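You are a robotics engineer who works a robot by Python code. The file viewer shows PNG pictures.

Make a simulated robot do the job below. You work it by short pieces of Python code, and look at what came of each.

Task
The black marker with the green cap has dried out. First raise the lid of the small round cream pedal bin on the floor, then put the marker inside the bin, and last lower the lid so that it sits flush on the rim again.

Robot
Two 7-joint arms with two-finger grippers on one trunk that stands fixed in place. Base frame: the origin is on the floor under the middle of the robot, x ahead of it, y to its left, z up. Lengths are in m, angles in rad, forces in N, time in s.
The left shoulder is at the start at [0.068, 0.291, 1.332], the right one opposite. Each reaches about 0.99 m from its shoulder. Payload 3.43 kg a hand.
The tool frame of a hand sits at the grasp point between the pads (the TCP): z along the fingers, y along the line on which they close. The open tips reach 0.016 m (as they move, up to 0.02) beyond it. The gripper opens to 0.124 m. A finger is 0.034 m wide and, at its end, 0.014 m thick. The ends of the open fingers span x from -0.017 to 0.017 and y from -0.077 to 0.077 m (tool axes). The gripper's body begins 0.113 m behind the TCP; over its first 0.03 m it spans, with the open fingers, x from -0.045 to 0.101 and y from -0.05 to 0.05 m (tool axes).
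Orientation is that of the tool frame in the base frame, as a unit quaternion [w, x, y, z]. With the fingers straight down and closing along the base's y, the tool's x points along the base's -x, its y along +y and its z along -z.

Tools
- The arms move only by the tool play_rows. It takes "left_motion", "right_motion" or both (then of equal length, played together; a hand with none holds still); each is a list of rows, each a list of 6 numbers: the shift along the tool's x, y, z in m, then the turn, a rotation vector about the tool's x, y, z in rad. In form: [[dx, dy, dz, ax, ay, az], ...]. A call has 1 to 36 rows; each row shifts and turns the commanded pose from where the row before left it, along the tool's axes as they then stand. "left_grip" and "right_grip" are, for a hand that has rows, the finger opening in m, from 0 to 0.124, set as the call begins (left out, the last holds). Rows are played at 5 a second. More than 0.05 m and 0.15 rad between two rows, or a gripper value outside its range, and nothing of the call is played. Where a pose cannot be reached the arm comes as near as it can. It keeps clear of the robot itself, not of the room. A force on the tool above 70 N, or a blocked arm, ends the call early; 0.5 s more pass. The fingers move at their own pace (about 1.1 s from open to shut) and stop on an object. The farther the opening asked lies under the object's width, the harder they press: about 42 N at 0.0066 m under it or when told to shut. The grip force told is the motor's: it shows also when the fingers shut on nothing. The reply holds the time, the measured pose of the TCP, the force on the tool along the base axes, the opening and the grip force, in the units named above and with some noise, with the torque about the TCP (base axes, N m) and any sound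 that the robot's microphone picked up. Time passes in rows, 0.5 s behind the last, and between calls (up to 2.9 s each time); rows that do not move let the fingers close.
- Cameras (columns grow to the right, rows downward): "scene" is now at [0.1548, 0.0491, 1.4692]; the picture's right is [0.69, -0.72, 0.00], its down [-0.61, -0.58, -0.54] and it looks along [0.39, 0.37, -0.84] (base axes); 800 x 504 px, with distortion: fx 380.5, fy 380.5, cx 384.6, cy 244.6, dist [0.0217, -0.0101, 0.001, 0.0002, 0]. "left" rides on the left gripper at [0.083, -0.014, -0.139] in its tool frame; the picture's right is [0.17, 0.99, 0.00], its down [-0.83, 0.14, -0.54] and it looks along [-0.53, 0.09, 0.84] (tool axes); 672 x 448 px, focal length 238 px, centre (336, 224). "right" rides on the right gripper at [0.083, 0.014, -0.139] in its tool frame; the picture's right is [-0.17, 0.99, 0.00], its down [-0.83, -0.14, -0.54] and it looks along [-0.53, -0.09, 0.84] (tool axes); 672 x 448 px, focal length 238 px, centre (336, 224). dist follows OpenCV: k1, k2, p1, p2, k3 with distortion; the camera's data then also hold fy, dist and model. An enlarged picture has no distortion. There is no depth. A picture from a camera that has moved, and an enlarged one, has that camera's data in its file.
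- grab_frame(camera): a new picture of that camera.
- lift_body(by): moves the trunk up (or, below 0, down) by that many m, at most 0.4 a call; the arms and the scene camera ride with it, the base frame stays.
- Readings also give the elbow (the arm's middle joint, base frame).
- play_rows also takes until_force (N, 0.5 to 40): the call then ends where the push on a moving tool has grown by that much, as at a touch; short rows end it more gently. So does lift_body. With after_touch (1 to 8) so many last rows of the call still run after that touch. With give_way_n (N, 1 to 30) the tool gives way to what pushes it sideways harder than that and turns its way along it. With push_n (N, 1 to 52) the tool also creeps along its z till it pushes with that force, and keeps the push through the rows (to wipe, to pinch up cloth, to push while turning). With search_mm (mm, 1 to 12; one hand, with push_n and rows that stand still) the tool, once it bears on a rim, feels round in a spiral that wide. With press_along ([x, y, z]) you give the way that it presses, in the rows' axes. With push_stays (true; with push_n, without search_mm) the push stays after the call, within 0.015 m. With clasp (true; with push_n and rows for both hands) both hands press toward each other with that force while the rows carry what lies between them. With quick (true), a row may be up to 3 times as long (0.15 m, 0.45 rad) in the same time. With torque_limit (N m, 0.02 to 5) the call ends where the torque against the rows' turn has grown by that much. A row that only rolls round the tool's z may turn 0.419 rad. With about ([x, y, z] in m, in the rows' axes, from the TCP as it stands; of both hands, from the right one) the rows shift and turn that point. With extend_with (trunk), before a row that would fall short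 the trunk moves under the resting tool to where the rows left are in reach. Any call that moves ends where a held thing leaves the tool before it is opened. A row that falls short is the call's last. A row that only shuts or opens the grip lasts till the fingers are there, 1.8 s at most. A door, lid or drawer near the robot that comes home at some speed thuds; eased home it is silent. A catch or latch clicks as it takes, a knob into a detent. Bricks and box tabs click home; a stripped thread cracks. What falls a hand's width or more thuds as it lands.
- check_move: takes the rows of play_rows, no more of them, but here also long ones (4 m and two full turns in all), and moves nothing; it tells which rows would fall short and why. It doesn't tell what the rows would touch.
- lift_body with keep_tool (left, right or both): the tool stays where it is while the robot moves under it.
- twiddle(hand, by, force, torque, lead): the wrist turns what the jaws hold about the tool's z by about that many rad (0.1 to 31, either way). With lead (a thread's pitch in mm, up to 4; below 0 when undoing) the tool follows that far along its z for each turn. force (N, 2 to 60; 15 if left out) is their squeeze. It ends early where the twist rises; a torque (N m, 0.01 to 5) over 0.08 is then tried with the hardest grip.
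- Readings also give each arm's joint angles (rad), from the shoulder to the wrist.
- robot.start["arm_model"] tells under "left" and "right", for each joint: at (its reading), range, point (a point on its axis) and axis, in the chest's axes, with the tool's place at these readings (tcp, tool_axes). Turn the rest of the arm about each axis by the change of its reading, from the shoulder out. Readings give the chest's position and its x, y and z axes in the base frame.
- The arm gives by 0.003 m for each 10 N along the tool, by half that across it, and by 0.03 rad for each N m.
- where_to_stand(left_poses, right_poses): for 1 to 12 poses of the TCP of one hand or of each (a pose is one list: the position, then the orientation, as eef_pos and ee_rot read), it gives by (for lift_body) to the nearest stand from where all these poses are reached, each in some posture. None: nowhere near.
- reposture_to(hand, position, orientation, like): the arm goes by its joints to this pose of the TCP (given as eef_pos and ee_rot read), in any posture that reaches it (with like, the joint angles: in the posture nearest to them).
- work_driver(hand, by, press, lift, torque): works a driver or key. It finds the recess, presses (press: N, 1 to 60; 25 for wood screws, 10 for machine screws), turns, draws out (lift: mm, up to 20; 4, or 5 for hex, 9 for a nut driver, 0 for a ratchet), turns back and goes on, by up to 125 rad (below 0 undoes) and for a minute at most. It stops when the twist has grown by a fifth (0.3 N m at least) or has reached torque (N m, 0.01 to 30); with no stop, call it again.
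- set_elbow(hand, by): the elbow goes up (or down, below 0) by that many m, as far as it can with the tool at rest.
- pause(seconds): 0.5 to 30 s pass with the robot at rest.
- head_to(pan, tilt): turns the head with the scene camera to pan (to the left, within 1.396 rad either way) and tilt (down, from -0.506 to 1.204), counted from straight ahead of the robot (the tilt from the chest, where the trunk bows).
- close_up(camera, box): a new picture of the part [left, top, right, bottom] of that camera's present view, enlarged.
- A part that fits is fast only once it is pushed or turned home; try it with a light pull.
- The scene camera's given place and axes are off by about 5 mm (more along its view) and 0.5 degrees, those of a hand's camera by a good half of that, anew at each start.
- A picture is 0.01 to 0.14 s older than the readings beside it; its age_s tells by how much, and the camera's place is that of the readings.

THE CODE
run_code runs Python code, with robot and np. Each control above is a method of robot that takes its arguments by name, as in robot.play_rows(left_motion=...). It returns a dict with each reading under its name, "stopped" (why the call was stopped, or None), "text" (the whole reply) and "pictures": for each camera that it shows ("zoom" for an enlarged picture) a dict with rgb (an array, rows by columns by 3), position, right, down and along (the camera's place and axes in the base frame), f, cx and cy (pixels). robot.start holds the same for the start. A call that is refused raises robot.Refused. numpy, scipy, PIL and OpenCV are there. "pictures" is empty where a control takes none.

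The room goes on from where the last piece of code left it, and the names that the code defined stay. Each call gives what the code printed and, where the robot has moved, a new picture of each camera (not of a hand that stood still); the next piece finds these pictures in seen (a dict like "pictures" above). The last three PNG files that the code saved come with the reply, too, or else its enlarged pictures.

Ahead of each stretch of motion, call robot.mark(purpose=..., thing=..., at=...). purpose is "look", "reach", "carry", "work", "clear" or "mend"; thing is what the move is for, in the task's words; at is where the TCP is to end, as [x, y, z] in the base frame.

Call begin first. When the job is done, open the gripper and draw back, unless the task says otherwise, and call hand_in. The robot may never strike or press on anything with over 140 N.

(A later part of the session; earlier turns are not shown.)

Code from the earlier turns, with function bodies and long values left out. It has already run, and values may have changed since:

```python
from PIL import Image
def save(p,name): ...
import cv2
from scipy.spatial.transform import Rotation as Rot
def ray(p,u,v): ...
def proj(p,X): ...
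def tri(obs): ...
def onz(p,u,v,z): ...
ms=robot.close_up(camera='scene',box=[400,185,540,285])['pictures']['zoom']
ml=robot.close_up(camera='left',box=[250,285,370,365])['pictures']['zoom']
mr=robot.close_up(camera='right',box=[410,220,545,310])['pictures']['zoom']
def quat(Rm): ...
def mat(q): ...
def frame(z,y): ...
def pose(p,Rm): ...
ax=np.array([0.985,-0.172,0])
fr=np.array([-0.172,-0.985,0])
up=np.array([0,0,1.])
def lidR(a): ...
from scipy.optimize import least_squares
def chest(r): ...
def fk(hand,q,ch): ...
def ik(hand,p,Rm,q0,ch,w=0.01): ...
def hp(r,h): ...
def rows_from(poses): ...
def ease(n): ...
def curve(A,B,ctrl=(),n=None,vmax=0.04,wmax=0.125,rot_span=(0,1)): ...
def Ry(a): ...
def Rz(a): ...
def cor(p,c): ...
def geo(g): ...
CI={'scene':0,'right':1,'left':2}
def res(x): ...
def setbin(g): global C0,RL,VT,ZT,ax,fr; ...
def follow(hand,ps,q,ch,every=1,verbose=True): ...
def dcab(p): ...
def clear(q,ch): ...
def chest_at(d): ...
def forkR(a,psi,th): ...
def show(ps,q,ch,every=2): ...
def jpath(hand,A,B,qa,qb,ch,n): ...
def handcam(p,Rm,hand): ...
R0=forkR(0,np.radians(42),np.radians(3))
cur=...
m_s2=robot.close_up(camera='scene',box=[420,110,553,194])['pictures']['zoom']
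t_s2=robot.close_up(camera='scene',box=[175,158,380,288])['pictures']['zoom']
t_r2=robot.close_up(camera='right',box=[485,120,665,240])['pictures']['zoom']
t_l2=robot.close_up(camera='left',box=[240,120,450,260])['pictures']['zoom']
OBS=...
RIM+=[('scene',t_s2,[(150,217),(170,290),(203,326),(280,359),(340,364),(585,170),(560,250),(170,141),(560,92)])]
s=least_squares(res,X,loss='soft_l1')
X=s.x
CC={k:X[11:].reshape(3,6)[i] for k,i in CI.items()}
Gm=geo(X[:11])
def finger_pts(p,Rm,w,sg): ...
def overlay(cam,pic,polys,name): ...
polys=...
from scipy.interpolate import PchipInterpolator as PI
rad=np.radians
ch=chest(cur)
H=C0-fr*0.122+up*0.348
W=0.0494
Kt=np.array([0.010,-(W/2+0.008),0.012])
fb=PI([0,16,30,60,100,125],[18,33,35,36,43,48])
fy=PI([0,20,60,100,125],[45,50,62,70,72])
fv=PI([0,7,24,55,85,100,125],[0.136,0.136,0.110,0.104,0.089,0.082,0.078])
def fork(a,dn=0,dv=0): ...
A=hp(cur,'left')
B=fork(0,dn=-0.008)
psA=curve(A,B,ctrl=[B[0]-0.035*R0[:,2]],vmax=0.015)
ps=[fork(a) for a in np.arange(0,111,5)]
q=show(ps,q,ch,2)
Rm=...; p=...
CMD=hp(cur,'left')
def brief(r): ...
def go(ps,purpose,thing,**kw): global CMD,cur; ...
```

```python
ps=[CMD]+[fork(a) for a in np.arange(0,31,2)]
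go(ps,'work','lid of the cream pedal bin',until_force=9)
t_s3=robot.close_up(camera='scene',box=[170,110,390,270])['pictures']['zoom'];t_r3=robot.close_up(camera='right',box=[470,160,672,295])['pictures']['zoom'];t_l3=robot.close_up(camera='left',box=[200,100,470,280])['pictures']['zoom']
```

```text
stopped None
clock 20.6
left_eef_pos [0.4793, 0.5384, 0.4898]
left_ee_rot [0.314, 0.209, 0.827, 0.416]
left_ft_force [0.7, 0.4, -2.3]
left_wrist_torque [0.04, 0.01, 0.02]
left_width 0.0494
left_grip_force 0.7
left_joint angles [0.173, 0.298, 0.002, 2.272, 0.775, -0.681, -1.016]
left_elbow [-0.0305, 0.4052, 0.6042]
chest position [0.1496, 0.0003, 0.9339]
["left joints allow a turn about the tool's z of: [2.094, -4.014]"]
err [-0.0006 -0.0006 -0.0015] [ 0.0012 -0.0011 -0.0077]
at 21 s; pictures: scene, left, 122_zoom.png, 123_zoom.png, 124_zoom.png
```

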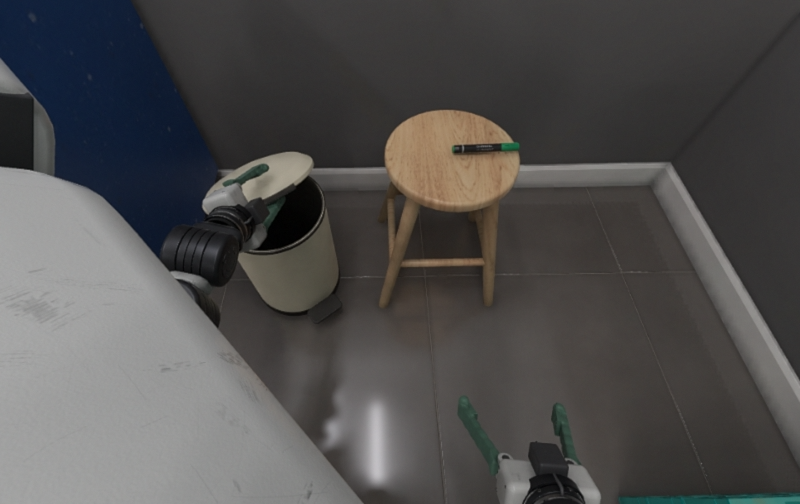

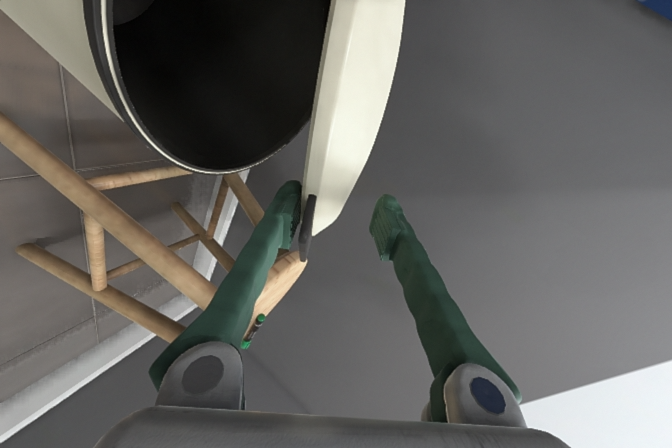

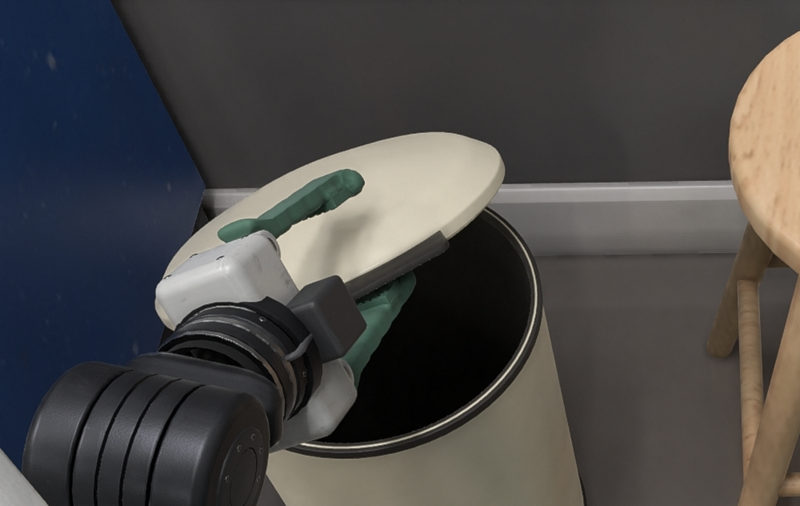

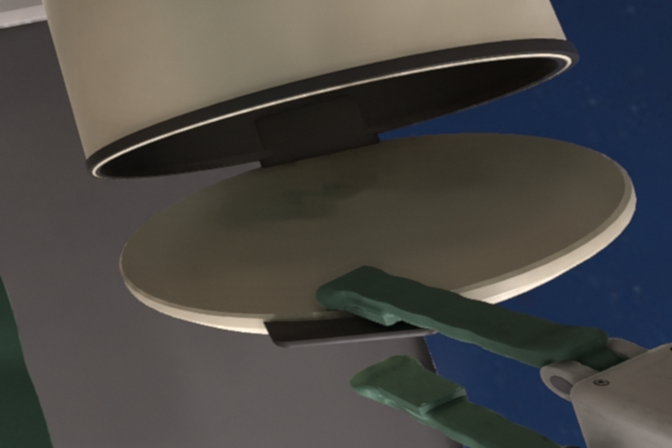

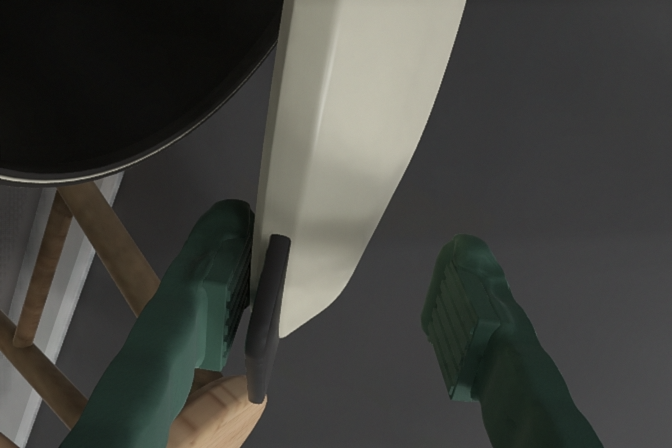

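```python
def lidpolys(a,Hh=None):
    Hh=H if Hh is None else Hh
    T=lambda P: Hh+(np.array(P)-Hh)@lidR(rad(a)).T
    th=np.linspace(0,2*np.pi,100)
    circ=lambda r,z: C0+r*np.stack([np.cos(th),np.sin(th),0*th],1)+z*up
    return [(T([Gm[k] for k in ('rA','tA','tB','rB')]),(0,255,255)),(T(circ(RL,ZT-0.006)),(255,0,0)),(circ(0.124,0.344),(0,255,0)),(np.array([Hh-.035*ax,Hh+.035*ax]),(255,255,0))]
for cam,p,n in (('scene',t_s3,'o1.png'),('right',t_r3,'o2.png'),('left',t_l3,'o3.png')): overlay(cam,p,lidpolys(30),n)
```

```text
at 21 s; pictures: o1.png, o2.png, o3.png
```

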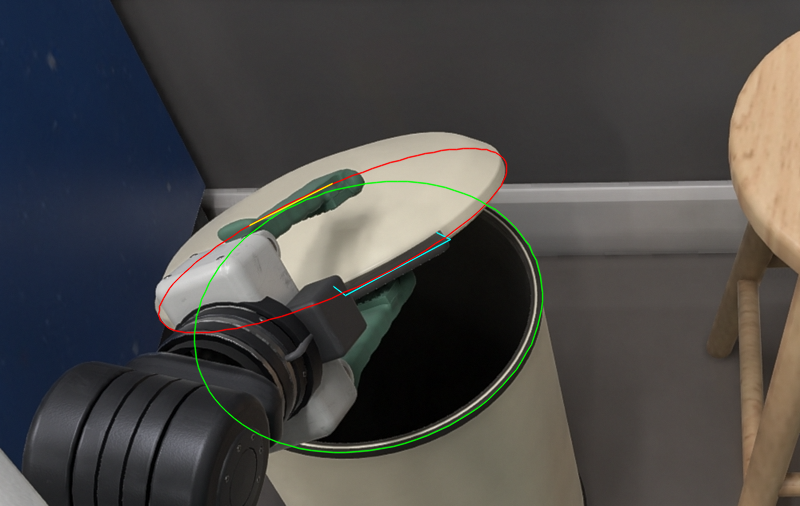

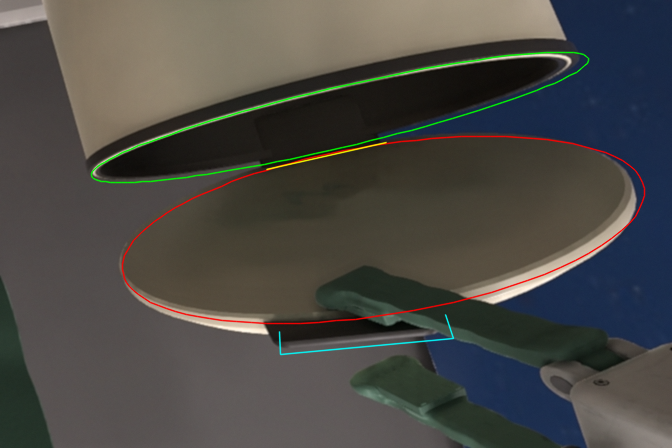

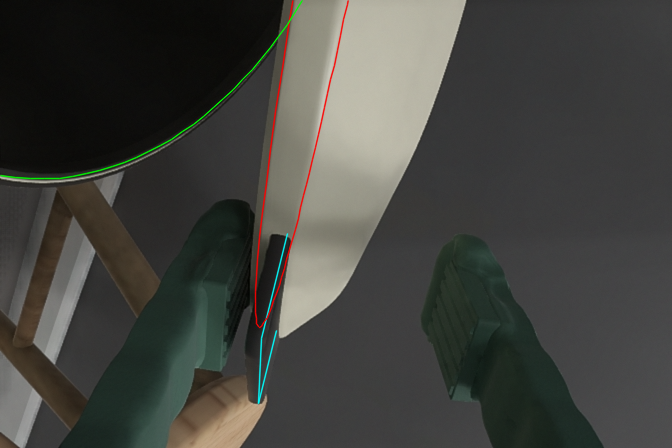

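```python
fb=PI([0,16,30,60,100,125],[18,33,35,37,47,52])
fv=PI([0,7,24,30,60,90,125],[0.136,0.136,0.110,0.1085,0.092,0.072,0.071])
def fork(a,dn=0,dv=0,w=0.07):
    y=rad(fy(a));Rm=lidR(rad(fb(a)))@frame(ax*np.cos(y)-fr*np.sin(y),up)
    K=C0-0.012*ax+fr*(fv(a)+dv)+up*(ZT-0.004-0.011+dn)
    return H+lidR(rad(a))@(K-H)-Rm@np.array([0.010,-(w/2+0.008),0.012]),Rm
angs=30+50*ease(16)
ps=[CMD,fork(angs[1],w=0.064)]+[fork(a) for a in angs[2:]]
q=show(ps+[fork(a) for a in range(84,113,4)],np.array(cur['left_joint angles']),ch,3)
t=robot.check_move(left_motion=rows_from(ps+[fork(a) for a in range(84,113,4)]))['text'];print(t)
if t.startswith('every row'):
    go(ps,'work','lid of the cream pedal bin',left_grip=0.07)
    t_r4=robot.grab_frame(camera='right')['pictures']['right'];t_l4=robot.close_up(camera='left',box=[200,100,470,280])['pictures']['zoom']
    for cam,p,n in (('right',t_r4,'o2.png'),('left',t_l4,'o3.png')): overlay(cam,p,lidpolys(80),n)
```

```text
0 [ 0.18  0.29  0.    2.28  0.79 -0.69 -1.03] 0.0 elb [-0.03  0.4   0.6 ] wr [0.31 0.4  0.6 ] cab 0.306
3 [ 0.22  0.31  0.06  2.34  0.81 -0.82 -1.09] 0.0 elb [-0.01  0.41  0.6 ] wr [0.32 0.42 0.64] cab 0.295
6 [ 0.29  0.34  0.14  2.36  0.86 -0.99 -1.18] 0.0 elb [0.01 0.42 0.59] wr [0.34 0.44 0.67] cab 0.282
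9 [ 0.36  0.41  0.23  2.34  0.84 -1.15 -1.17] 0.0 elb [0.04 0.45 0.59] wr [0.36 0.48 0.7 ] cab 0.261
12 [ 0.48  0.29  0.53  2.28  0.3  -1.26 -0.94] 0.0 elb [0.07 0.42 0.57] wr [0.37 0.52 0.72] cab 0.237
15 [ 0.68  0.16  0.75  2.21  0.03 -1.32 -1.01] 0.0 elb [0.14 0.37 0.54] wr [0.39 0.55 0.73] cab 0.22
18 [ 0.84  0.15  0.87  2.12 -0.06 -1.38 -1.09] 0.0 elb [0.2  0.37 0.54] wr [0.4  0.59 0.74] cab 0.2
21 [ 0.96  0.2   0.95  1.98 -0.09 -1.42 -1.15] 0.0 elb [0.24 0.39 0.55] wr [0.41 0.64 0.75] cab 0.176
24 [ 1.03  0.27  0.99  1.83 -0.11 -1.41 -1.18] 0.0 elb [0.26 0.42 0.57] wr [0.43 0.68 0.75] cab 0.152
every row is in reach
stopped None
clock 24.3
left_eef_pos [0.509, 0.7091, 0.5826]
left_ee_rot [0.214, 0.147, 0.884, 0.388]
left_ft_force [-0.3, 0.2, -0.1]
left_wrist_torque [-0.06, -0.02, -0.02]
left_width 0.0695
left_grip_force 0.3
left_joint angles [0.674, 0.201, 0.799, 2.19, -0.23, -1.325, -0.759]
left_elbow [0.136, 0.3874, 0.5475]
chest position [0.1493, 0.0002, 0.9341]
["left joints allow a turn about the tool's z of: [4.189, -1.396]"]
err [ 0.0012  0.0004 -0.0011] [-0.0013 -0.002  -0.0029]
at 24 s; pictures: scene, left, o2.png, o3.png
```

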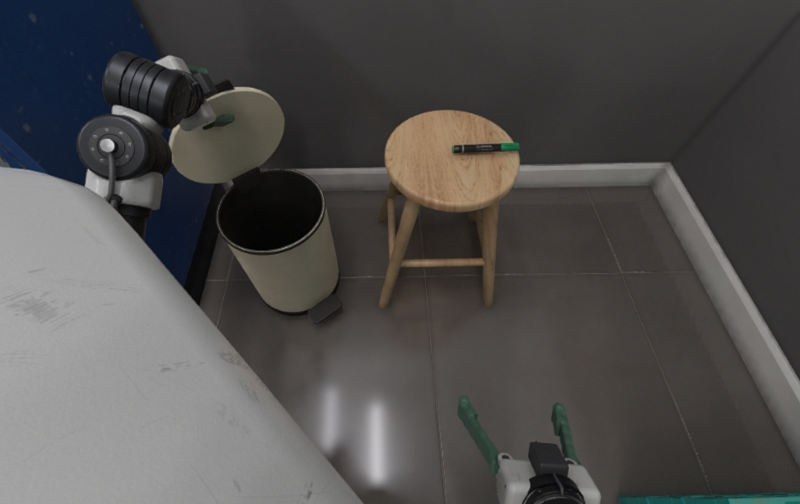

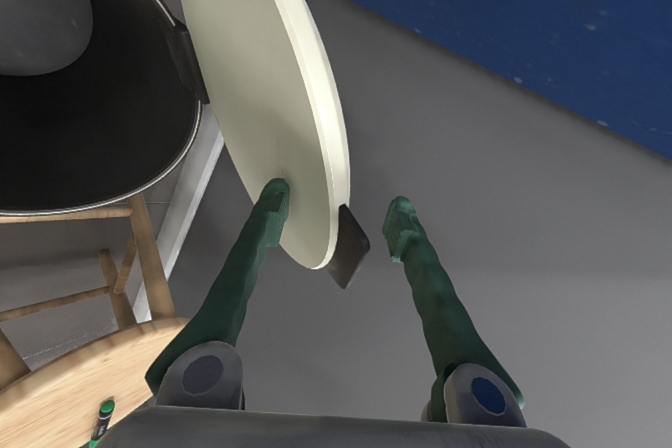

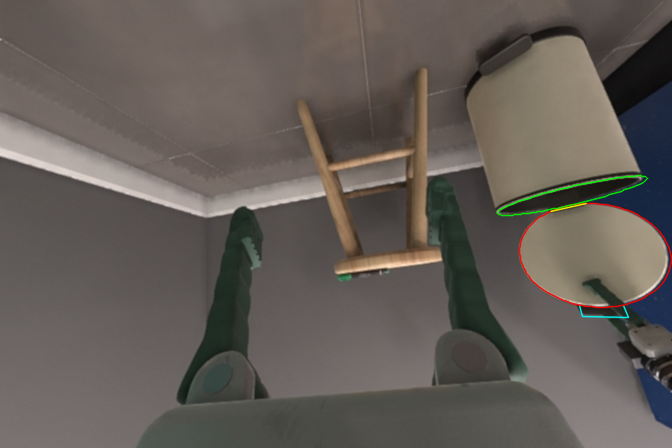

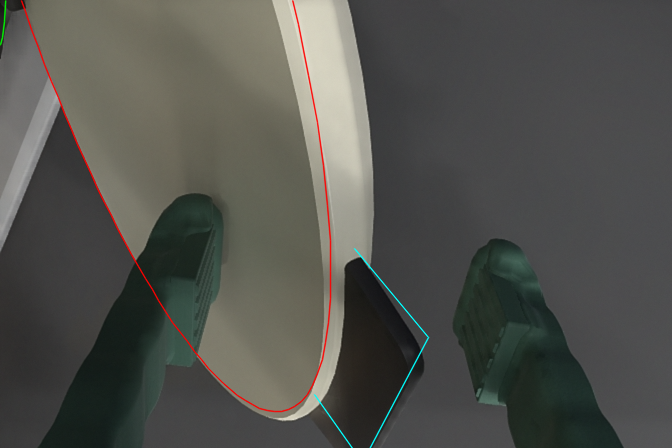

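```python
S4=dict(seen)
ps=[CMD]+[fork(a) for a in np.linspace(80,95,12)[1:]]
go(ps,'work','lid of the cream pedal bin',until_force=2.5)
t_r5=robot.grab_frame(camera='right')['pictures']['right'];t_l5=robot.close_up(camera='left',box=[200,120,470,300])['pictures']['zoom']
for cam,p,n in (('right',t_r5,'o2.png'),('left',t_l5,'o3.png')): overlay(cam,p,lidpolys(95),n)
```

```text
stopped stopped in row 11 (left hand): the force on the tool changed by as much as was asked; the commanded pose now lies on the row's line, as far along as the tool got
clock 27.3
left_eef_pos [0.5184, 0.7598, 0.5809]
left_ee_rot [0.193, 0.135, 0.904, 0.356]
left_ft_force [0.4, -1.1, 0.2]
left_wrist_torque [-0.04, 0.0, 0.04]
left_width 0.0695
left_grip_force 0.3
left_joint angles [0.911, 0.195, 0.976, 2.035, -0.387, -1.408, -0.864]
left_elbow [0.2219, 0.3916, 0.5507]
chest position [0.1496, 0.0002, 0.9336]
["left joints allow a turn about the tool's z of: [4.014, -5.76]", "stopped in row 11 (left hand): the force on the tool changed by as much as was asked; the commanded pose now lies on the row's line, as far along as the tool got"]
err [ 0.0022 -0.0027 -0.0014] [-0.0017  0.0003 -0.0074]
at 27 s; pictures: scene, left, o2.png, o3.png
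```

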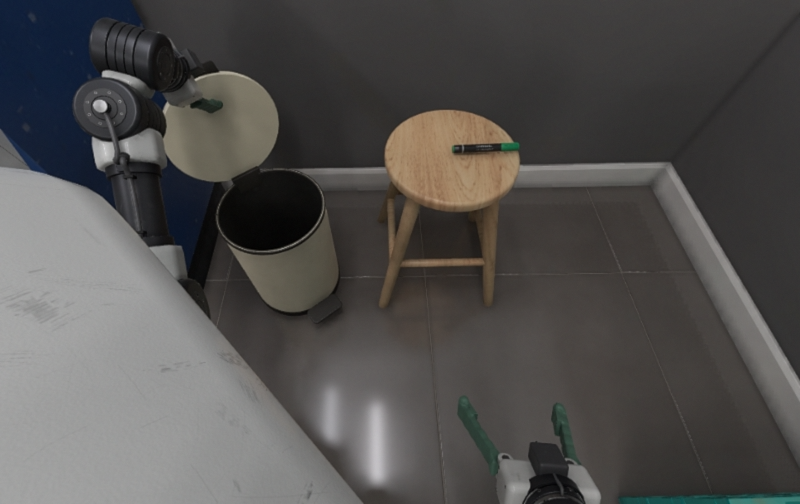

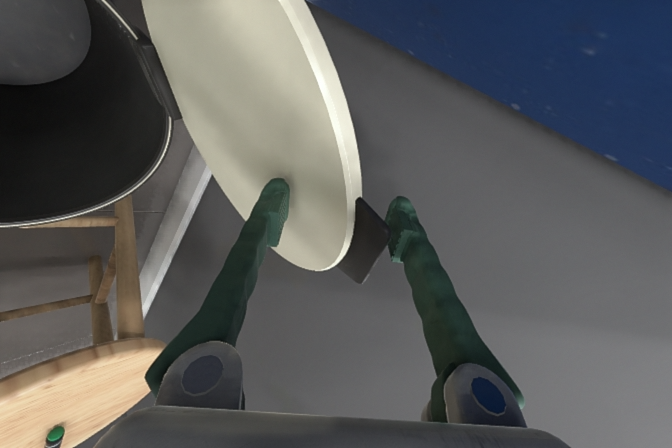

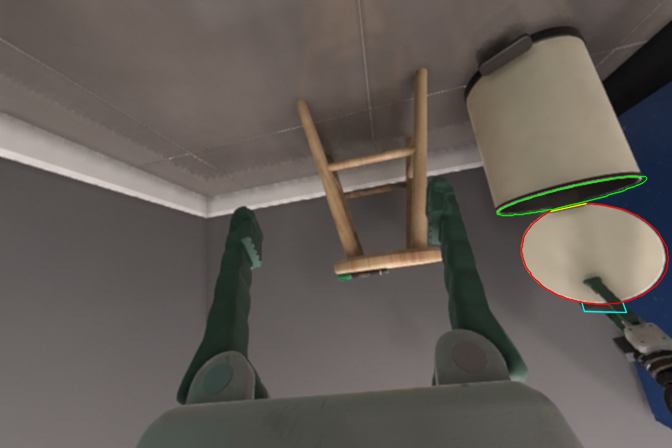

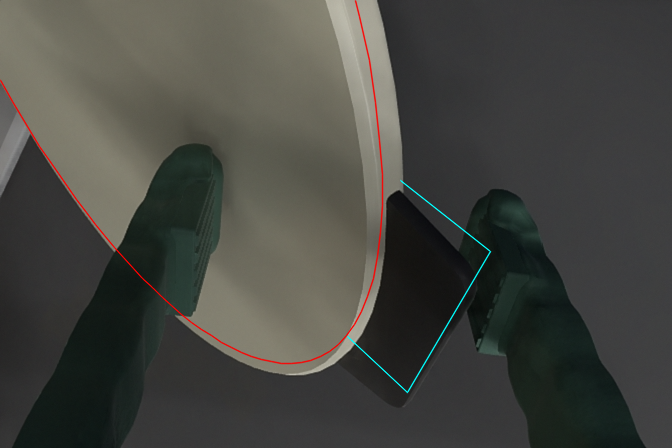

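```python
S5=dict(seen)
r=robot.pause(seconds=1.0);brief(r)
t_s5=robot.close_up(camera='scene',box=[130,50,370,260])['pictures']['zoom']
overlay('scene',t_s5,lidpolys(94),'o1.png')
h5=robot.close_up(camera='left',box=[90,10,270,130])['pictures']['zoom'];overlay('left',h5,lidpolys(94),'o2.png')
t_r5=robot.close_up(camera='right',box=[480,190,672,325])['pictures']['zoom'];overlay('right',t_r5,lidpolys(94),'o3.png')
```

```text
stopped None
clock 28.3
left_eef_pos [0.5184, 0.7597, 0.5809]
left_ee_rot [0.192, 0.135, 0.904, 0.357]
left_ft_force [0.8, -1.4, -0.9]
left_wrist_torque [-0.05, 0.04, 0.04]
left_width 0.0695
left_grip_force 0.3
left_joint angles [0.909, 0.195, 0.976, 2.035, -0.387, -1.408, -0.864]
left_elbow [0.2219, 0.3916, 0.5507]
chest position [0.1496, 0.0002, 0.9336]
[]
at 28 s; pictures: scene, o1.png, o2.png, o3.png
```

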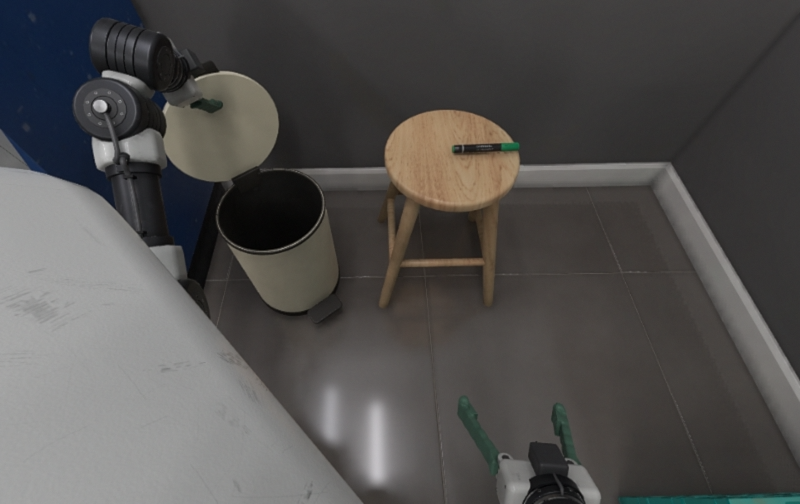

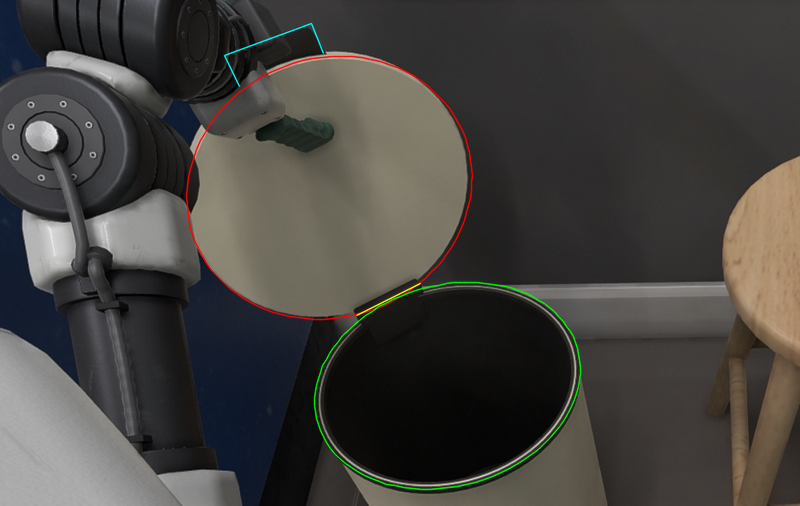

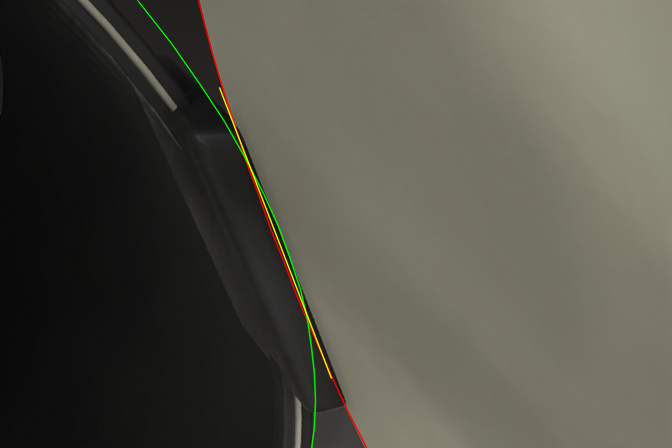

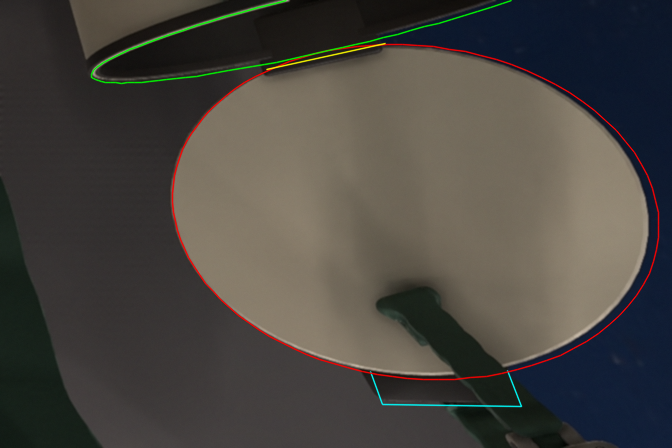

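```python
CMD=fork(94.2)
print(CMD[0]-hp(cur,'left')[0])
OPEN=CMD
B=(CMD[0]-0.048*CMD[1][:,2]+0.004*up,CMD[1])
go(curve(CMD,B,n=4),'clear','lid of the cream pedal bin')
save(m_s2,'o1.png')
m_l6=robot.close_up(camera='left',box=[0,330,180,448])['pictures']['zoom'];save(m_l6,'o2.png')
m_r6=robot.close_up(camera='right',box=[320,230,432,305])['pictures']['zoom'];save(m_r6,'o3.png')
```

```text
[-0.0026 -0.0001  0.0016]
stopped None
clock 29.5
left_eef_pos [0.4973, 0.7326, 0.6174]
left_ee_rot [0.193, 0.136, 0.904, 0.356]
left_ft_force [-0.3, 0.1, 1.2]
left_wrist_torque [0.0, 0.01, 0.02]
left_width 0.0695
left_grip_force 0.1
left_joint angles [1.026, 0.096, 1.075, 2.189, -0.443, -1.552, -0.988]
left_elbow [0.2611, 0.3565, 0.5518]
chest position [0.1496, 0.0003, 0.9336]
["left joints allow a turn about the tool's z of: [2.443, -4.887]"]
err [ 0.0028  0.0016 -0.0012] [-0.0048  0.003  -0.0078]
at 29 s; pictures: scene, left, o1.png, o2.png, o3.png
```

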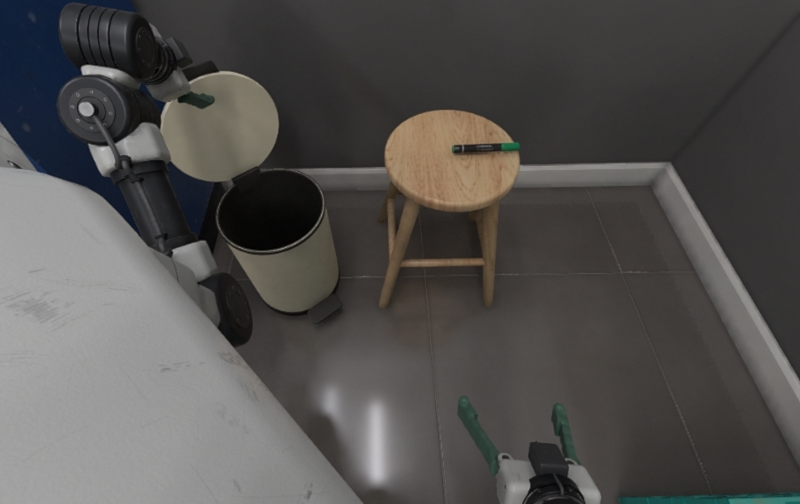

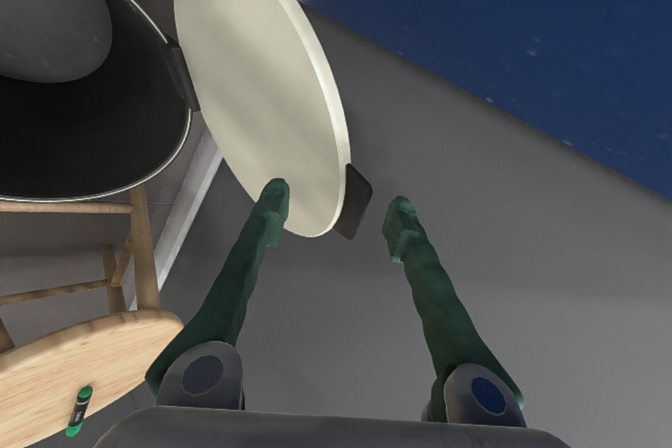

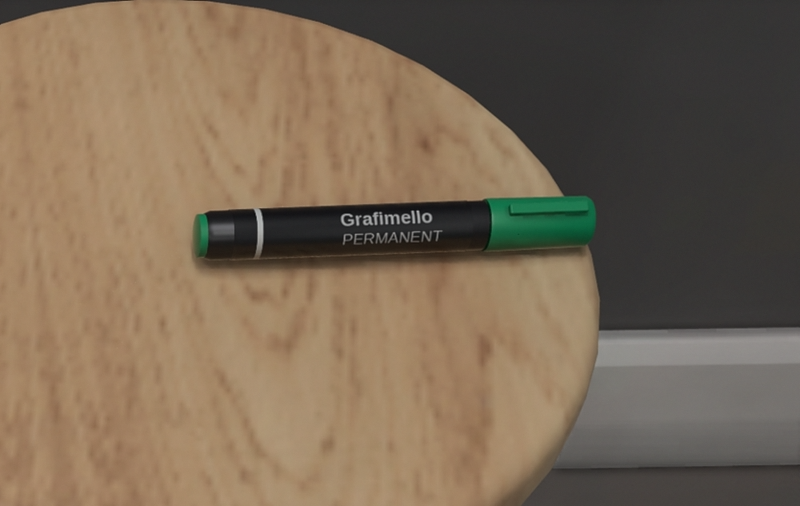

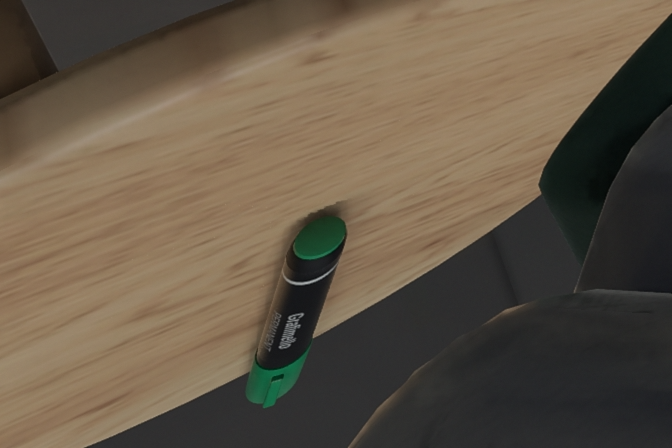

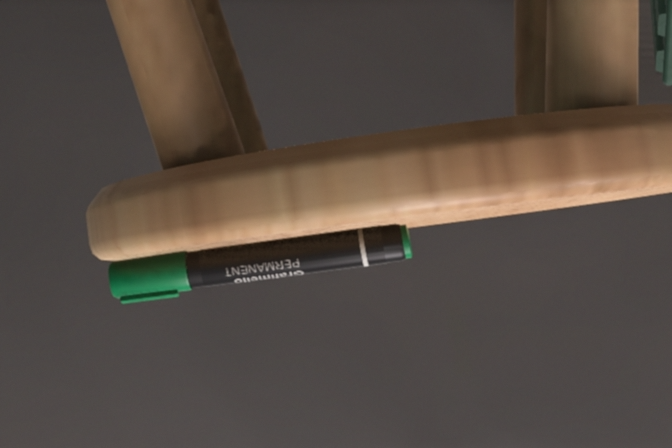

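```python
S6=dict(seen);REL=CMD;qREL=np.array(cur['left_joint angles'])
cs_=lambda p: cor(p,CC['scene']); cl_=lambda p: cor(p,CC['left']); cr_=lambda p: cor(p,CC['right'])
b,e=tri([(cs_(ms),341,223),(cl_(ml),316,274),(cs_(m_s2),199,235),(cl_(m_l6),320,238),(cr_(m_r6),409,242)]);print(b,np.round(e,4))
c,e=tri([(cs_(ms),560,214),(cl_(ml),128,365),(cr_(mr),130,407),(cs_(m_s2),593,220),(cl_(m_l6),272,384),(cr_(m_r6),112,280)]);print(c,np.round(e,4))
md=(c-b);print(np.linalg.norm(md));md[2]=0;md/=np.linalg.norm(md);mn=np.cross(up,md);M=(b+c)/2;print(M,md)
print('dia',50/m_s2['f']*((M-m_s2['position'])@m_s2['along']))
for off in (0,-0.012):
 for ta,tb in [(15,0),(25,0),(35,0),(25,8),(35,8)]:
    zz=-up+md*np.tan(rad(ta))+mn*np.tan(rad(tb))
    print('marker',off,ta,tb,end=' ');show([(M+off*md+0.012*up,frame(zz,np.cross(md,zz)))],np.array([1.5,0.1,0,1.0,-0.6,-1.0,0.0]),ch)
for z in (0.36,0.30,0.26):
  for tl in (0,15,25):
    hd=np.array([0.72,0.69,0]);zz=-up*np.cos(rad(tl))+hd*np.sin(rad(tl))
    print('drop',z,tl,end=' ');show([(C0+z*up,frame(zz,np.cross(hd,zz)))],np.array([0.8,0.4,0.4,1.2,0,-1.0,-0.3]),ch)
```

```text
[0.8352 0.3682 0.4554] [0.0009 0.0032 0.001  0.005  0.0004]
[0.9383 0.2709 0.456 ] [0.0009 0.0033 0.0014 0.0006 0.0056 0.0003]
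0.14174162549014557
[0.8867 0.3196 0.4557] [ 0.7275 -0.6861  0.    ]
dia 0.01796691782151163
marker 0 15 0 0 [ 1.82  0.14  0.16  0.53 -0.72 -1.33 -0.25] 0.0 elb [0.5  0.35 0.74] wr [0.84 0.36 0.7 ] cab 0.415
marker 0 25 0 0 [ 1.73  0.17  0.24  0.65 -0.93 -1.21 -0.12] 0.0 elb [0.48 0.36 0.71] wr [0.81 0.39 0.69] cab 0.408
marker 0 35 0 0 [ 1.65  0.22  0.26  0.71 -1.06 -1.01 -0.03] 0.0 elb [0.46 0.38 0.69] wr [0.78 0.42 0.67] cab 0.396
marker 0 25 8 0 [ 1.61  0.17  0.14  0.88 -0.91 -1.19 -0.07] 0.0 elb [0.46 0.36 0.68] wr [0.79 0.37 0.69] cab 0.407
marker 0 35 8 0 [ 1.54  0.21  0.17  0.93 -0.99 -1.   -0.04] 0.0 elb [0.44 0.38 0.66] wr [0.77 0.39 0.67] cab 0.395
marker -0.012 15 0 0 [ 1.78  0.15  0.19  0.59 -0.79 -1.36 -0.2 ] 0.0 elb [0.5  0.35 0.73] wr [0.83 0.37 0.7 ] cab 0.413
marker -0.012 25 0 0 [ 1.7   0.18  0.26  0.69 -0.99 -1.23 -0.08] 0.0 elb [0.48 0.37 0.71] wr [0.8  0.4  0.69] cab 0.405
marker -0.012 35 0 0 [ 1.63  0.23  0.26  0.75 -1.11 -1.01  0.01] 0.0 elb [0.46 0.39 0.69] wr [0.78 0.42 0.67] cab 0.392
marker -0.012 25 8 0 [ 1.59  0.17  0.17  0.91 -0.95 -1.21 -0.05] 0.0 elb [0.45 0.36 0.67] wr [0.78 0.38 0.69] cab 0.405
marker -0.012 35 8 0 [ 1.52  0.22  0.19  0.96 -1.04 -1.   -0.01] 0.0 elb [0.43 0.38 0.66] wr [0.76 0.4  0.67] cab 0.391
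drop 0.36 0 0 [ 0.94  0.18  0.66  1.59  0.23 -1.82 -0.14] 0.0 elb [0.24 0.38 0.55] wr [0.5  0.61 0.6 ] cab 0.279
drop 0.36 15 0 [ 0.84  0.05  0.7   1.78  0.22 -1.57 -0.16] 0.0 elb [0.2  0.33 0.54] wr [0.46 0.57 0.6 ] cab 0.276
drop 0.36 25 0 [ 0.78 -0.06  0.75  1.85  0.14 -1.36 -0.13] 0.0 elb [0.18 0.29 0.53] wr [0.43 0.54 0.58] cab 0.274
drop 0.3 0 0 [ 0.96  0.15  0.7   1.44  0.21 -1.65 -0.15] 0.0 elb [0.24 0.37 0.55] wr [0.5  0.61 0.54] cab 0.279
drop 0.3 15 0 [ 0.85  0.01  0.75  1.62  0.15 -1.4  -0.14] 0.0 elb [0.2  0.32 0.54] wr [0.46 0.57 0.54] cab 0.276
drop 0.3 25 0 [ 0.77 -0.06  0.77  1.7   0.04 -1.19 -0.05] 0.0 elb [0.17 0.29 0.53] wr [0.43 0.54 0.52] cab 0.274
drop 0.26 0 0 [ 0.97  0.14  0.72  1.32  0.17 -1.53 -0.14] 0.0 elb [0.25 0.37 0.55] wr [0.5  0.61 0.5 ] cab 0.279
drop 0.26 15 0 [ 0.86  0.01  0.77  1.5   0.09 -1.29 -0.1 ] 0.0 elb [0.21 0.32 0.54] wr [0.46 0.57 0.5 ] cab 0.276
drop 0.26 25 0 [ 0.77 -0.04  0.76  1.57  0.01 -1.08 -0.01] 0.0 elb [0.17 0.3  0.53] wr [0.43 0.54 0.48] cab 0.274
at 29 s; pictures: none, as the robot has not moved
```

```python
def mR(ta,tb):
    zz=-up+md*np.tan(rad(ta))+mn*np.tan(rad(tb));return frame(zz,np.cross(md,zz))
GM=(M-0.004*md+0.015*up,mR(18,1.5));PM=(GM[0]+0.055*up-0.012*md,mR(24,8))
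qP,e1,e2=ik('left',*PM,np.array([1.7,0.15,0.15,0.8,-0.8,-1.25,-0.1]),ch);print(qP,e1)
ps=curve(CMD,PM,ctrl=[CMD[0]+[0.0,-0.12,0.04],PM[0]+[-0.08,0.06,0.08]],n=22)
# keep the hand a little raised in mid-flight, away from the wrist's dead point
def bump(ps,amp):
    o=[]
    for s,(p,Rm) in zip(ease(len(ps)-1),ps):
        h=p-np.array([0.16,0.29,0]);h[2]=0;h/=np.linalg.norm(h)
        o.append((p,Rot.from_rotvec(np.cross(h,up)*amp*np.sin(np.pi*s**0.7)).as_matrix()@Rm))
    return o
ps=bump(ps,rad(22))
ps2=curve(PM,GM,n=6)
q=show(ps+ps2[1:],qREL,ch,2)
rw=np.array(rows_from(ps));print(np.linalg.norm(rw[:,:3],axis=1).max(),np.linalg.norm(rw[:,3:],axis=1).max())
print(robot.check_move(left_motion=rows_from(ps+ps2[1:]))['text'])
def handpts(p,Rm,w):
    P=[[x,sg*(w/2+t),z] for x in(-.017,.017) for sg in(-1,1) for t in (0,.014) for z in np.linspace(-.11,.02,10)]
    P+=[[x,y,z] for x in np.linspace(-.045,.101,6) for y in(-.05,0,.05) for z in(-.113,-.15,-.19)]
    return p+np.array(P)@Rm.T
def lidclear(ps,w,a=94.3):
    o=[]
    for p,Rm in ps:
        Q=(handpts(p,Rm,w)-H)@lidR(rad(a))+H-C0;u,v,n=Q@ax,Q@fr,Q[:,2]
        d1=np.hypot(np.maximum(np.hypot(u,v)-RL,0),np.maximum(np.abs(n-0.358)-0.012,0))
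        d2=np.sqrt(np.maximum(np.abs(u)-.035,0)**2+np.maximum(np.abs(v-.135)-.011,0)**2+np.maximum(np.abs(n-.352)-.002,0)**2)
        o.append(min(d1.min(),d2.min()))
    return np.round(o,3)
print(lidclear(ps,0.07),lidclear(ps,0.055))
```

```text
[ 1.6417  0.0869  0.3624  1.0117 -1.0572 -1.46   -0.0588] 5.566186823715514e-05
0 [ 1.01  0.1   1.07  2.2  -0.44 -1.55 -0.97] 0.0 elb [0.26 0.36 0.55] wr [0.39 0.58 0.78] cab 0.192
2 [ 0.94  0.03  1.06  2.27 -0.44 -1.41 -0.94] 0.0 elb [0.23 0.33 0.54] wr [0.37 0.56 0.77] cab 0.205
4 [ 0.88 -0.03  1.02  2.33 -0.44 -1.32 -0.93] 0.0 elb [0.21 0.31 0.54] wr [0.37 0.53 0.76] cab 0.233
6 [ 0.81 -0.05  0.87  2.37 -0.31 -1.28 -0.96] 0.0 elb [0.19 0.3  0.53] wr [0.38 0.5  0.75] cab 0.27
8 [ 0.72  0.06  0.6   2.37 -0.06 -1.31 -0.93] 0.0 elb [0.16 0.33 0.54] wr [0.4  0.47 0.76] cab 0.307
10 [ 0.8   0.09  0.45  2.31 -0.04 -1.39 -0.87] 0.0 elb [0.19 0.34 0.54] wr [0.45 0.44 0.76] cab 0.342
12 [ 0.96  0.04  0.37  2.18 -0.06 -1.48 -0.89] 0.0 elb [0.25 0.32 0.54] wr [0.51 0.42 0.77] cab 0.386
14 [ 1.12 -0.01  0.32  1.99 -0.07 -1.55 -0.91] 0.0 elb [0.31 0.3  0.56] wr [0.58 0.4  0.77] cab 0.428
16 [ 1.27 -0.04  0.31  1.76 -0.08 -1.59 -0.92] 0.0 elb [0.36 0.28 0.59] wr [0.65 0.39 0.77] cab 0.434
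18 [ 1.4  -0.06  0.32  1.53 -0.08 -1.6  -0.94] 0.0 elb [0.4  0.28 0.62] wr [0.71 0.38 0.76] cab 0.435
20 [ 1.5  -0.06  0.34  1.33 -0.09 -1.59 -0.96] 0.0 elb [0.43 0.28 0.64] wr [0.76 0.38 0.75] cab 0.434
22 [ 1.57 -0.06  0.36  1.2  -0.09 -1.58 -0.97] 0.0 elb [0.45 0.28 0.66] wr [0.78 0.38 0.75] cab 0.434
24 [ 1.59 -0.04  0.35  1.12 -0.08 -1.56 -0.96] 0.0 elb [0.46 0.28 0.67] wr [0.79 0.37 0.74] cab 0.434
26 [ 1.63 -0.02  0.33  0.97 -0.06 -1.53 -0.95] 0.0 elb [0.47 0.29 0.68] wr [0.81 0.37 0.72] cab 0.432
28 [ 1.67 -0.01  0.32  0.86 -0.05 -1.49 -0.94] 0.0 elb [0.48 0.3  0.69] wr [0.82 0.37 0.7 ] cab 0.431
0.04215357439388592 0.08250715320037452
every row is in reach
[0.015 0.015 0.019 0.028 0.04  0.056 0.072 0.09  0.114 0.142 0.168 0.194
 0.206 0.222 0.237 0.253 0.269 0.284 0.297 0.309 0.316 0.322 0.326] [0.008 0.009 0.015 0.026 0.041 0.056 0.073 0.092 0.117 0.143 0.17  0.194
 0.206 0.222 0.237 0.253 0.269 0.284 0.297 0.309 0.316 0.322 0.326]
at 29 s; pictures: scene
```

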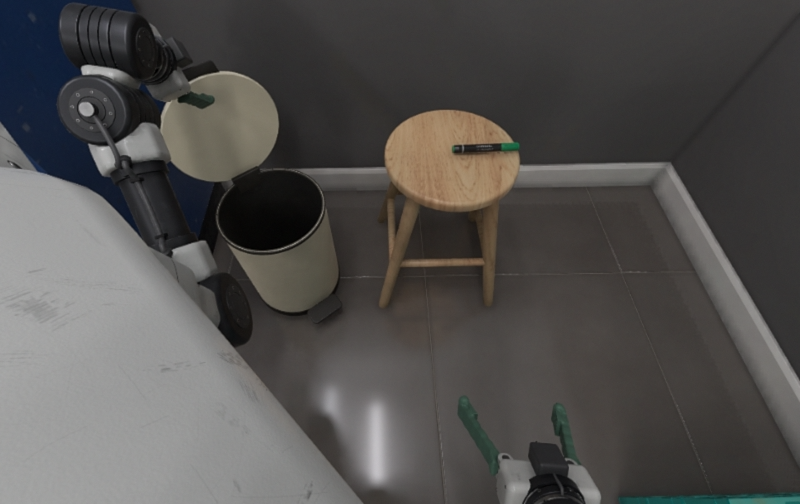

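```python
ps=bump(curve(CMD,PM,ctrl=[CMD[0]+[-0.01,-0.11,0.075],PM[0]+[-0.08,0.06,0.07]],n=22),rad(22))
print(lidclear(ps,0.07)[:6])
t=robot.check_move(left_motion=rows_from(ps+ps2[1:]))['text'];print(t)
if t.startswith('every row'):
    go(ps,'reach','black marker with the green cap')
    m_l7=robot.close_up(camera='left',box=[200,90,500,290])['pictures']['zoom']
    m_s7=robot.close_up(camera='scene',box=[400,80,570,190])['pictures']['zoom']
    m_r7=robot.close_up(camera='right',box=[310,240,445,330])['pictures']['zoom']
```

```text
[0.015 0.017 0.023 0.033 0.046 0.06 ]
left hand would fall short: row 7, 8, 9, 10, 11, 12, 13, 14, 15, 16, 17 (row 7: the arm would meet the robot's body; short by 0.01 m and 0.017 rad; another posture of the arm reaches the last pose; with extend_with the robot looks for a place from which the rows are in reach)
at 29 s; pictures: scene
```

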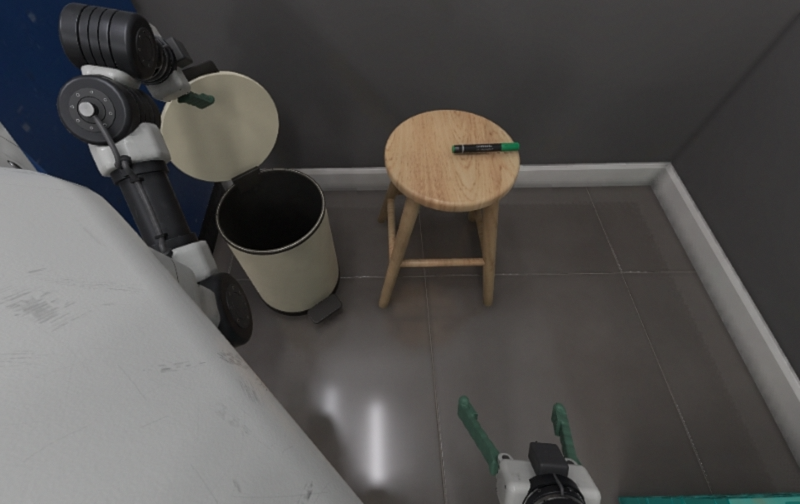

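```python
ps=bump(curve(CMD,PM,ctrl=[CMD[0]+[0.05,-0.10,0.055],PM[0]+[-0.04,0.09,0.07]],n=22),rad(20))
lc=lidclear(ps,0.07);print(lc[:8]);show(ps,qREL,ch,4)
t=robot.check_move(left_motion=rows_from(ps+ps2[1:]))['text'];print(t)
if t.startswith('every row') and lc.min()>0.012:
    go(ps,'reach','black marker with the green cap')
    m_l7=robot.close_up(camera='left',box=[200,90,500,290])['pictures']['zoom']
    m_s7=robot.close_up(camera='scene',box=[400,80,570,190])['pictures']['zoom']
    m_r7=robot.close_up(camera='right',box=[310,240,445,330])['pictures']['zoom']
```

```text
[0.015 0.016 0.02  0.027 0.036 0.048 0.063 0.083]
0 [ 1.01  0.1   1.07  2.2  -0.44 -1.55 -0.97] 0.0 elb [0.26 0.36 0.55] wr [0.39 0.58 0.78] cab 0.192
4 [ 0.87  0.05  0.95  2.29 -0.41 -1.36 -0.87] 0.0 elb [0.21 0.34 0.54] wr [0.38 0.54 0.77] cab 0.234
8 [ 0.83  0.13  0.65  2.28 -0.31 -1.37 -0.72] 0.0 elb [0.2  0.36 0.54] wr [0.44 0.49 0.77] cab 0.29
12 [ 1.08  0.05  0.46  2.06 -0.33 -1.49 -0.72] 0.0 elb [0.29 0.32 0.56] wr [0.55 0.44 0.78] cab 0.383
16 [ 1.34 -0.02  0.38  1.65 -0.33 -1.56 -0.74] 0.0 elb [0.38 0.3  0.6 ] wr [0.68 0.4  0.77] cab 0.433
20 [ 1.52 -0.04  0.38  1.29 -0.32 -1.57 -0.77] 0.0 elb [0.44 0.29 0.65] wr [0.76 0.38 0.75] cab 0.434
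22 [ 1.57 -0.04  0.39  1.18 -0.32 -1.57 -0.78] 0.0 elb [0.45 0.29 0.66] wr [0.78 0.38 0.75] cab 0.434
every row is in reach
stopped None
clock 34.8
left_eef_pos [0.876, 0.3309, 0.5266]
left_ee_rot [0.217, 0.373, 0.902, -0.018]
left_ft_force [0.0, -0.4, 0.2]
left_wrist_torque [0.0, 0.03, 0.02]
left_width 0.0695
left_grip_force 0.1
left_joint angles [1.578, -0.037, 0.412, 1.169, -0.408, -1.571, -0.705]
left_elbow [0.4524, 0.2879, 0.6623]
chest position [0.1504, -0.0006, 0.9342]
["left joints allow a turn about the tool's z of: [4.712, -4.887]"]
err [0.0009 0.0004 0.0009] [-0.0108  0.003  -0.001 ]
at 35 s; pictures: scene, left, 150_zoom.png, 151_zoom.png, 152_zoom.png
```

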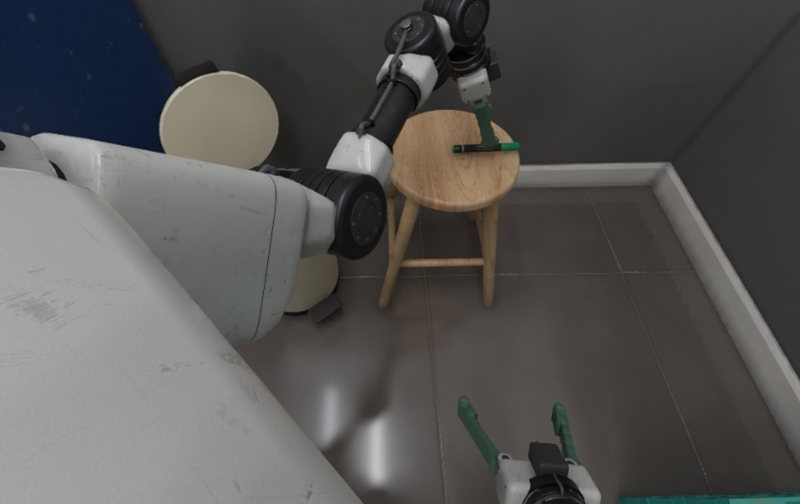

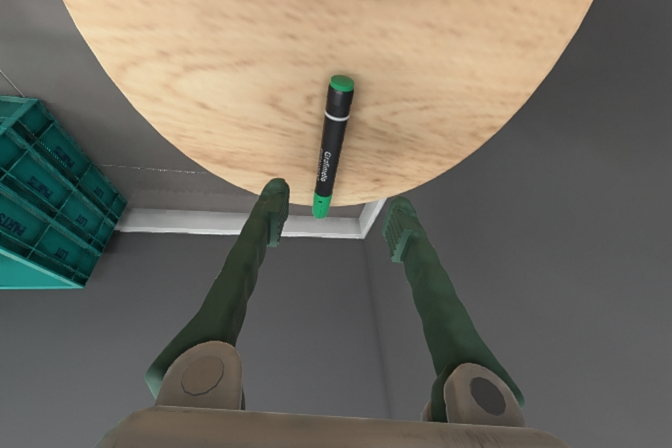

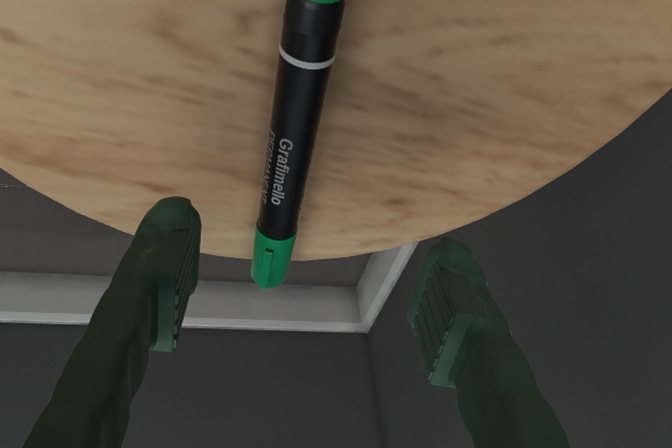

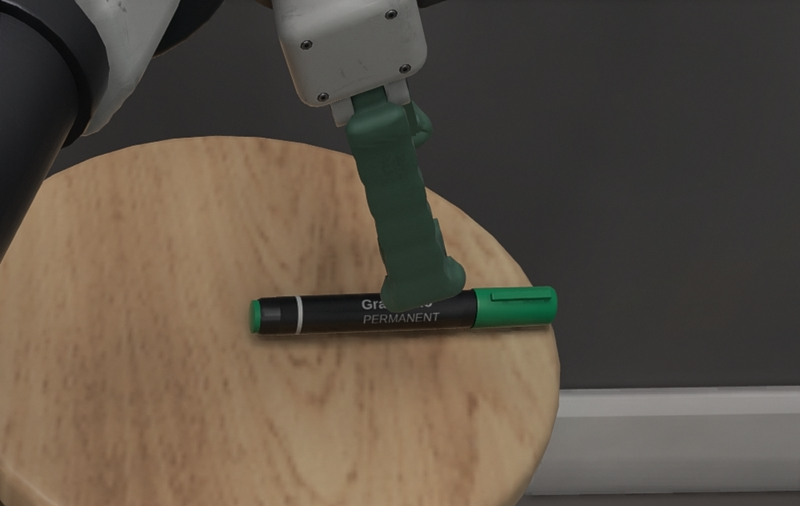

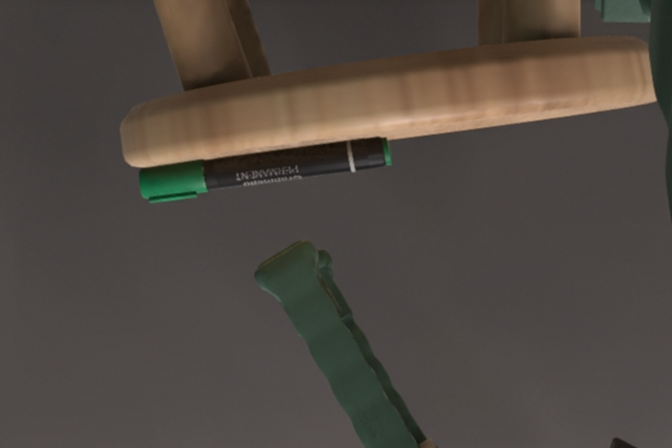

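```python
S7=dict(seen)
for nm,f in (('cor',cl_),('raw',lambda p:p)):
    b2,e=tri([(f(S7['left']),342,83),(cs_(m_s7),254,316),(cr_(m_r7),390,152)]);print(nm,b2,np.round(e,4),onz(f(S7['left']),342,83,0.456))
    c2,e=tri([(f(m_l7),270,271),(cs_(m_s7),555,305),(cr_(m_r7),141,183)]);print(nm,c2,np.round(e,4),onz(f(m_l7),270,271,0.456))
    print('lateral',(onz(f(S7['left']),342,83,0.456)-M)@mn,(onz(f(m_l7),270,271,0.456)-M)@mn)
p,Rm=hp(cur,'left')
polys=[(finger_pts(p,Rm,0.0695+.014,1),(255,0,0)),(finger_pts(p,Rm,0.0695+.014,-1),(255,255,0)),(np.array([b,c]),(0,255,255))]
overlay('scene',m_s7,polys,'o1.png');overlay('right',m_r7,polys+[(finger_pts(*GM,0.03,-1),(0,255,0))],'o2.png');overlay('left',m_l7,polys,'o3.png')
```

```text
cor [0.8346 0.3657 0.4569] [0.004  0.0023 0.0018] [0.8383 0.3626 0.456 ]
cor [0.9369 0.2698 0.457 ] [0.0013 0.0009 0.0007] [0.9396 0.2675 0.456 ]
lateral -0.001897975234468751 -0.0015270538182174615
raw [0.8351 0.3678 0.4557] [0.0012 0.001  0.0003] [0.8362 0.3674 0.456 ]
raw [0.9381 0.2706 0.4564] [0.0011 0.001  0.0001] [0.9402 0.2694 0.456 ]
lateral 0.00010866262837489268 0.00021574192761288395
at 35 s; pictures: o1.png, o2.png, o3.png
```

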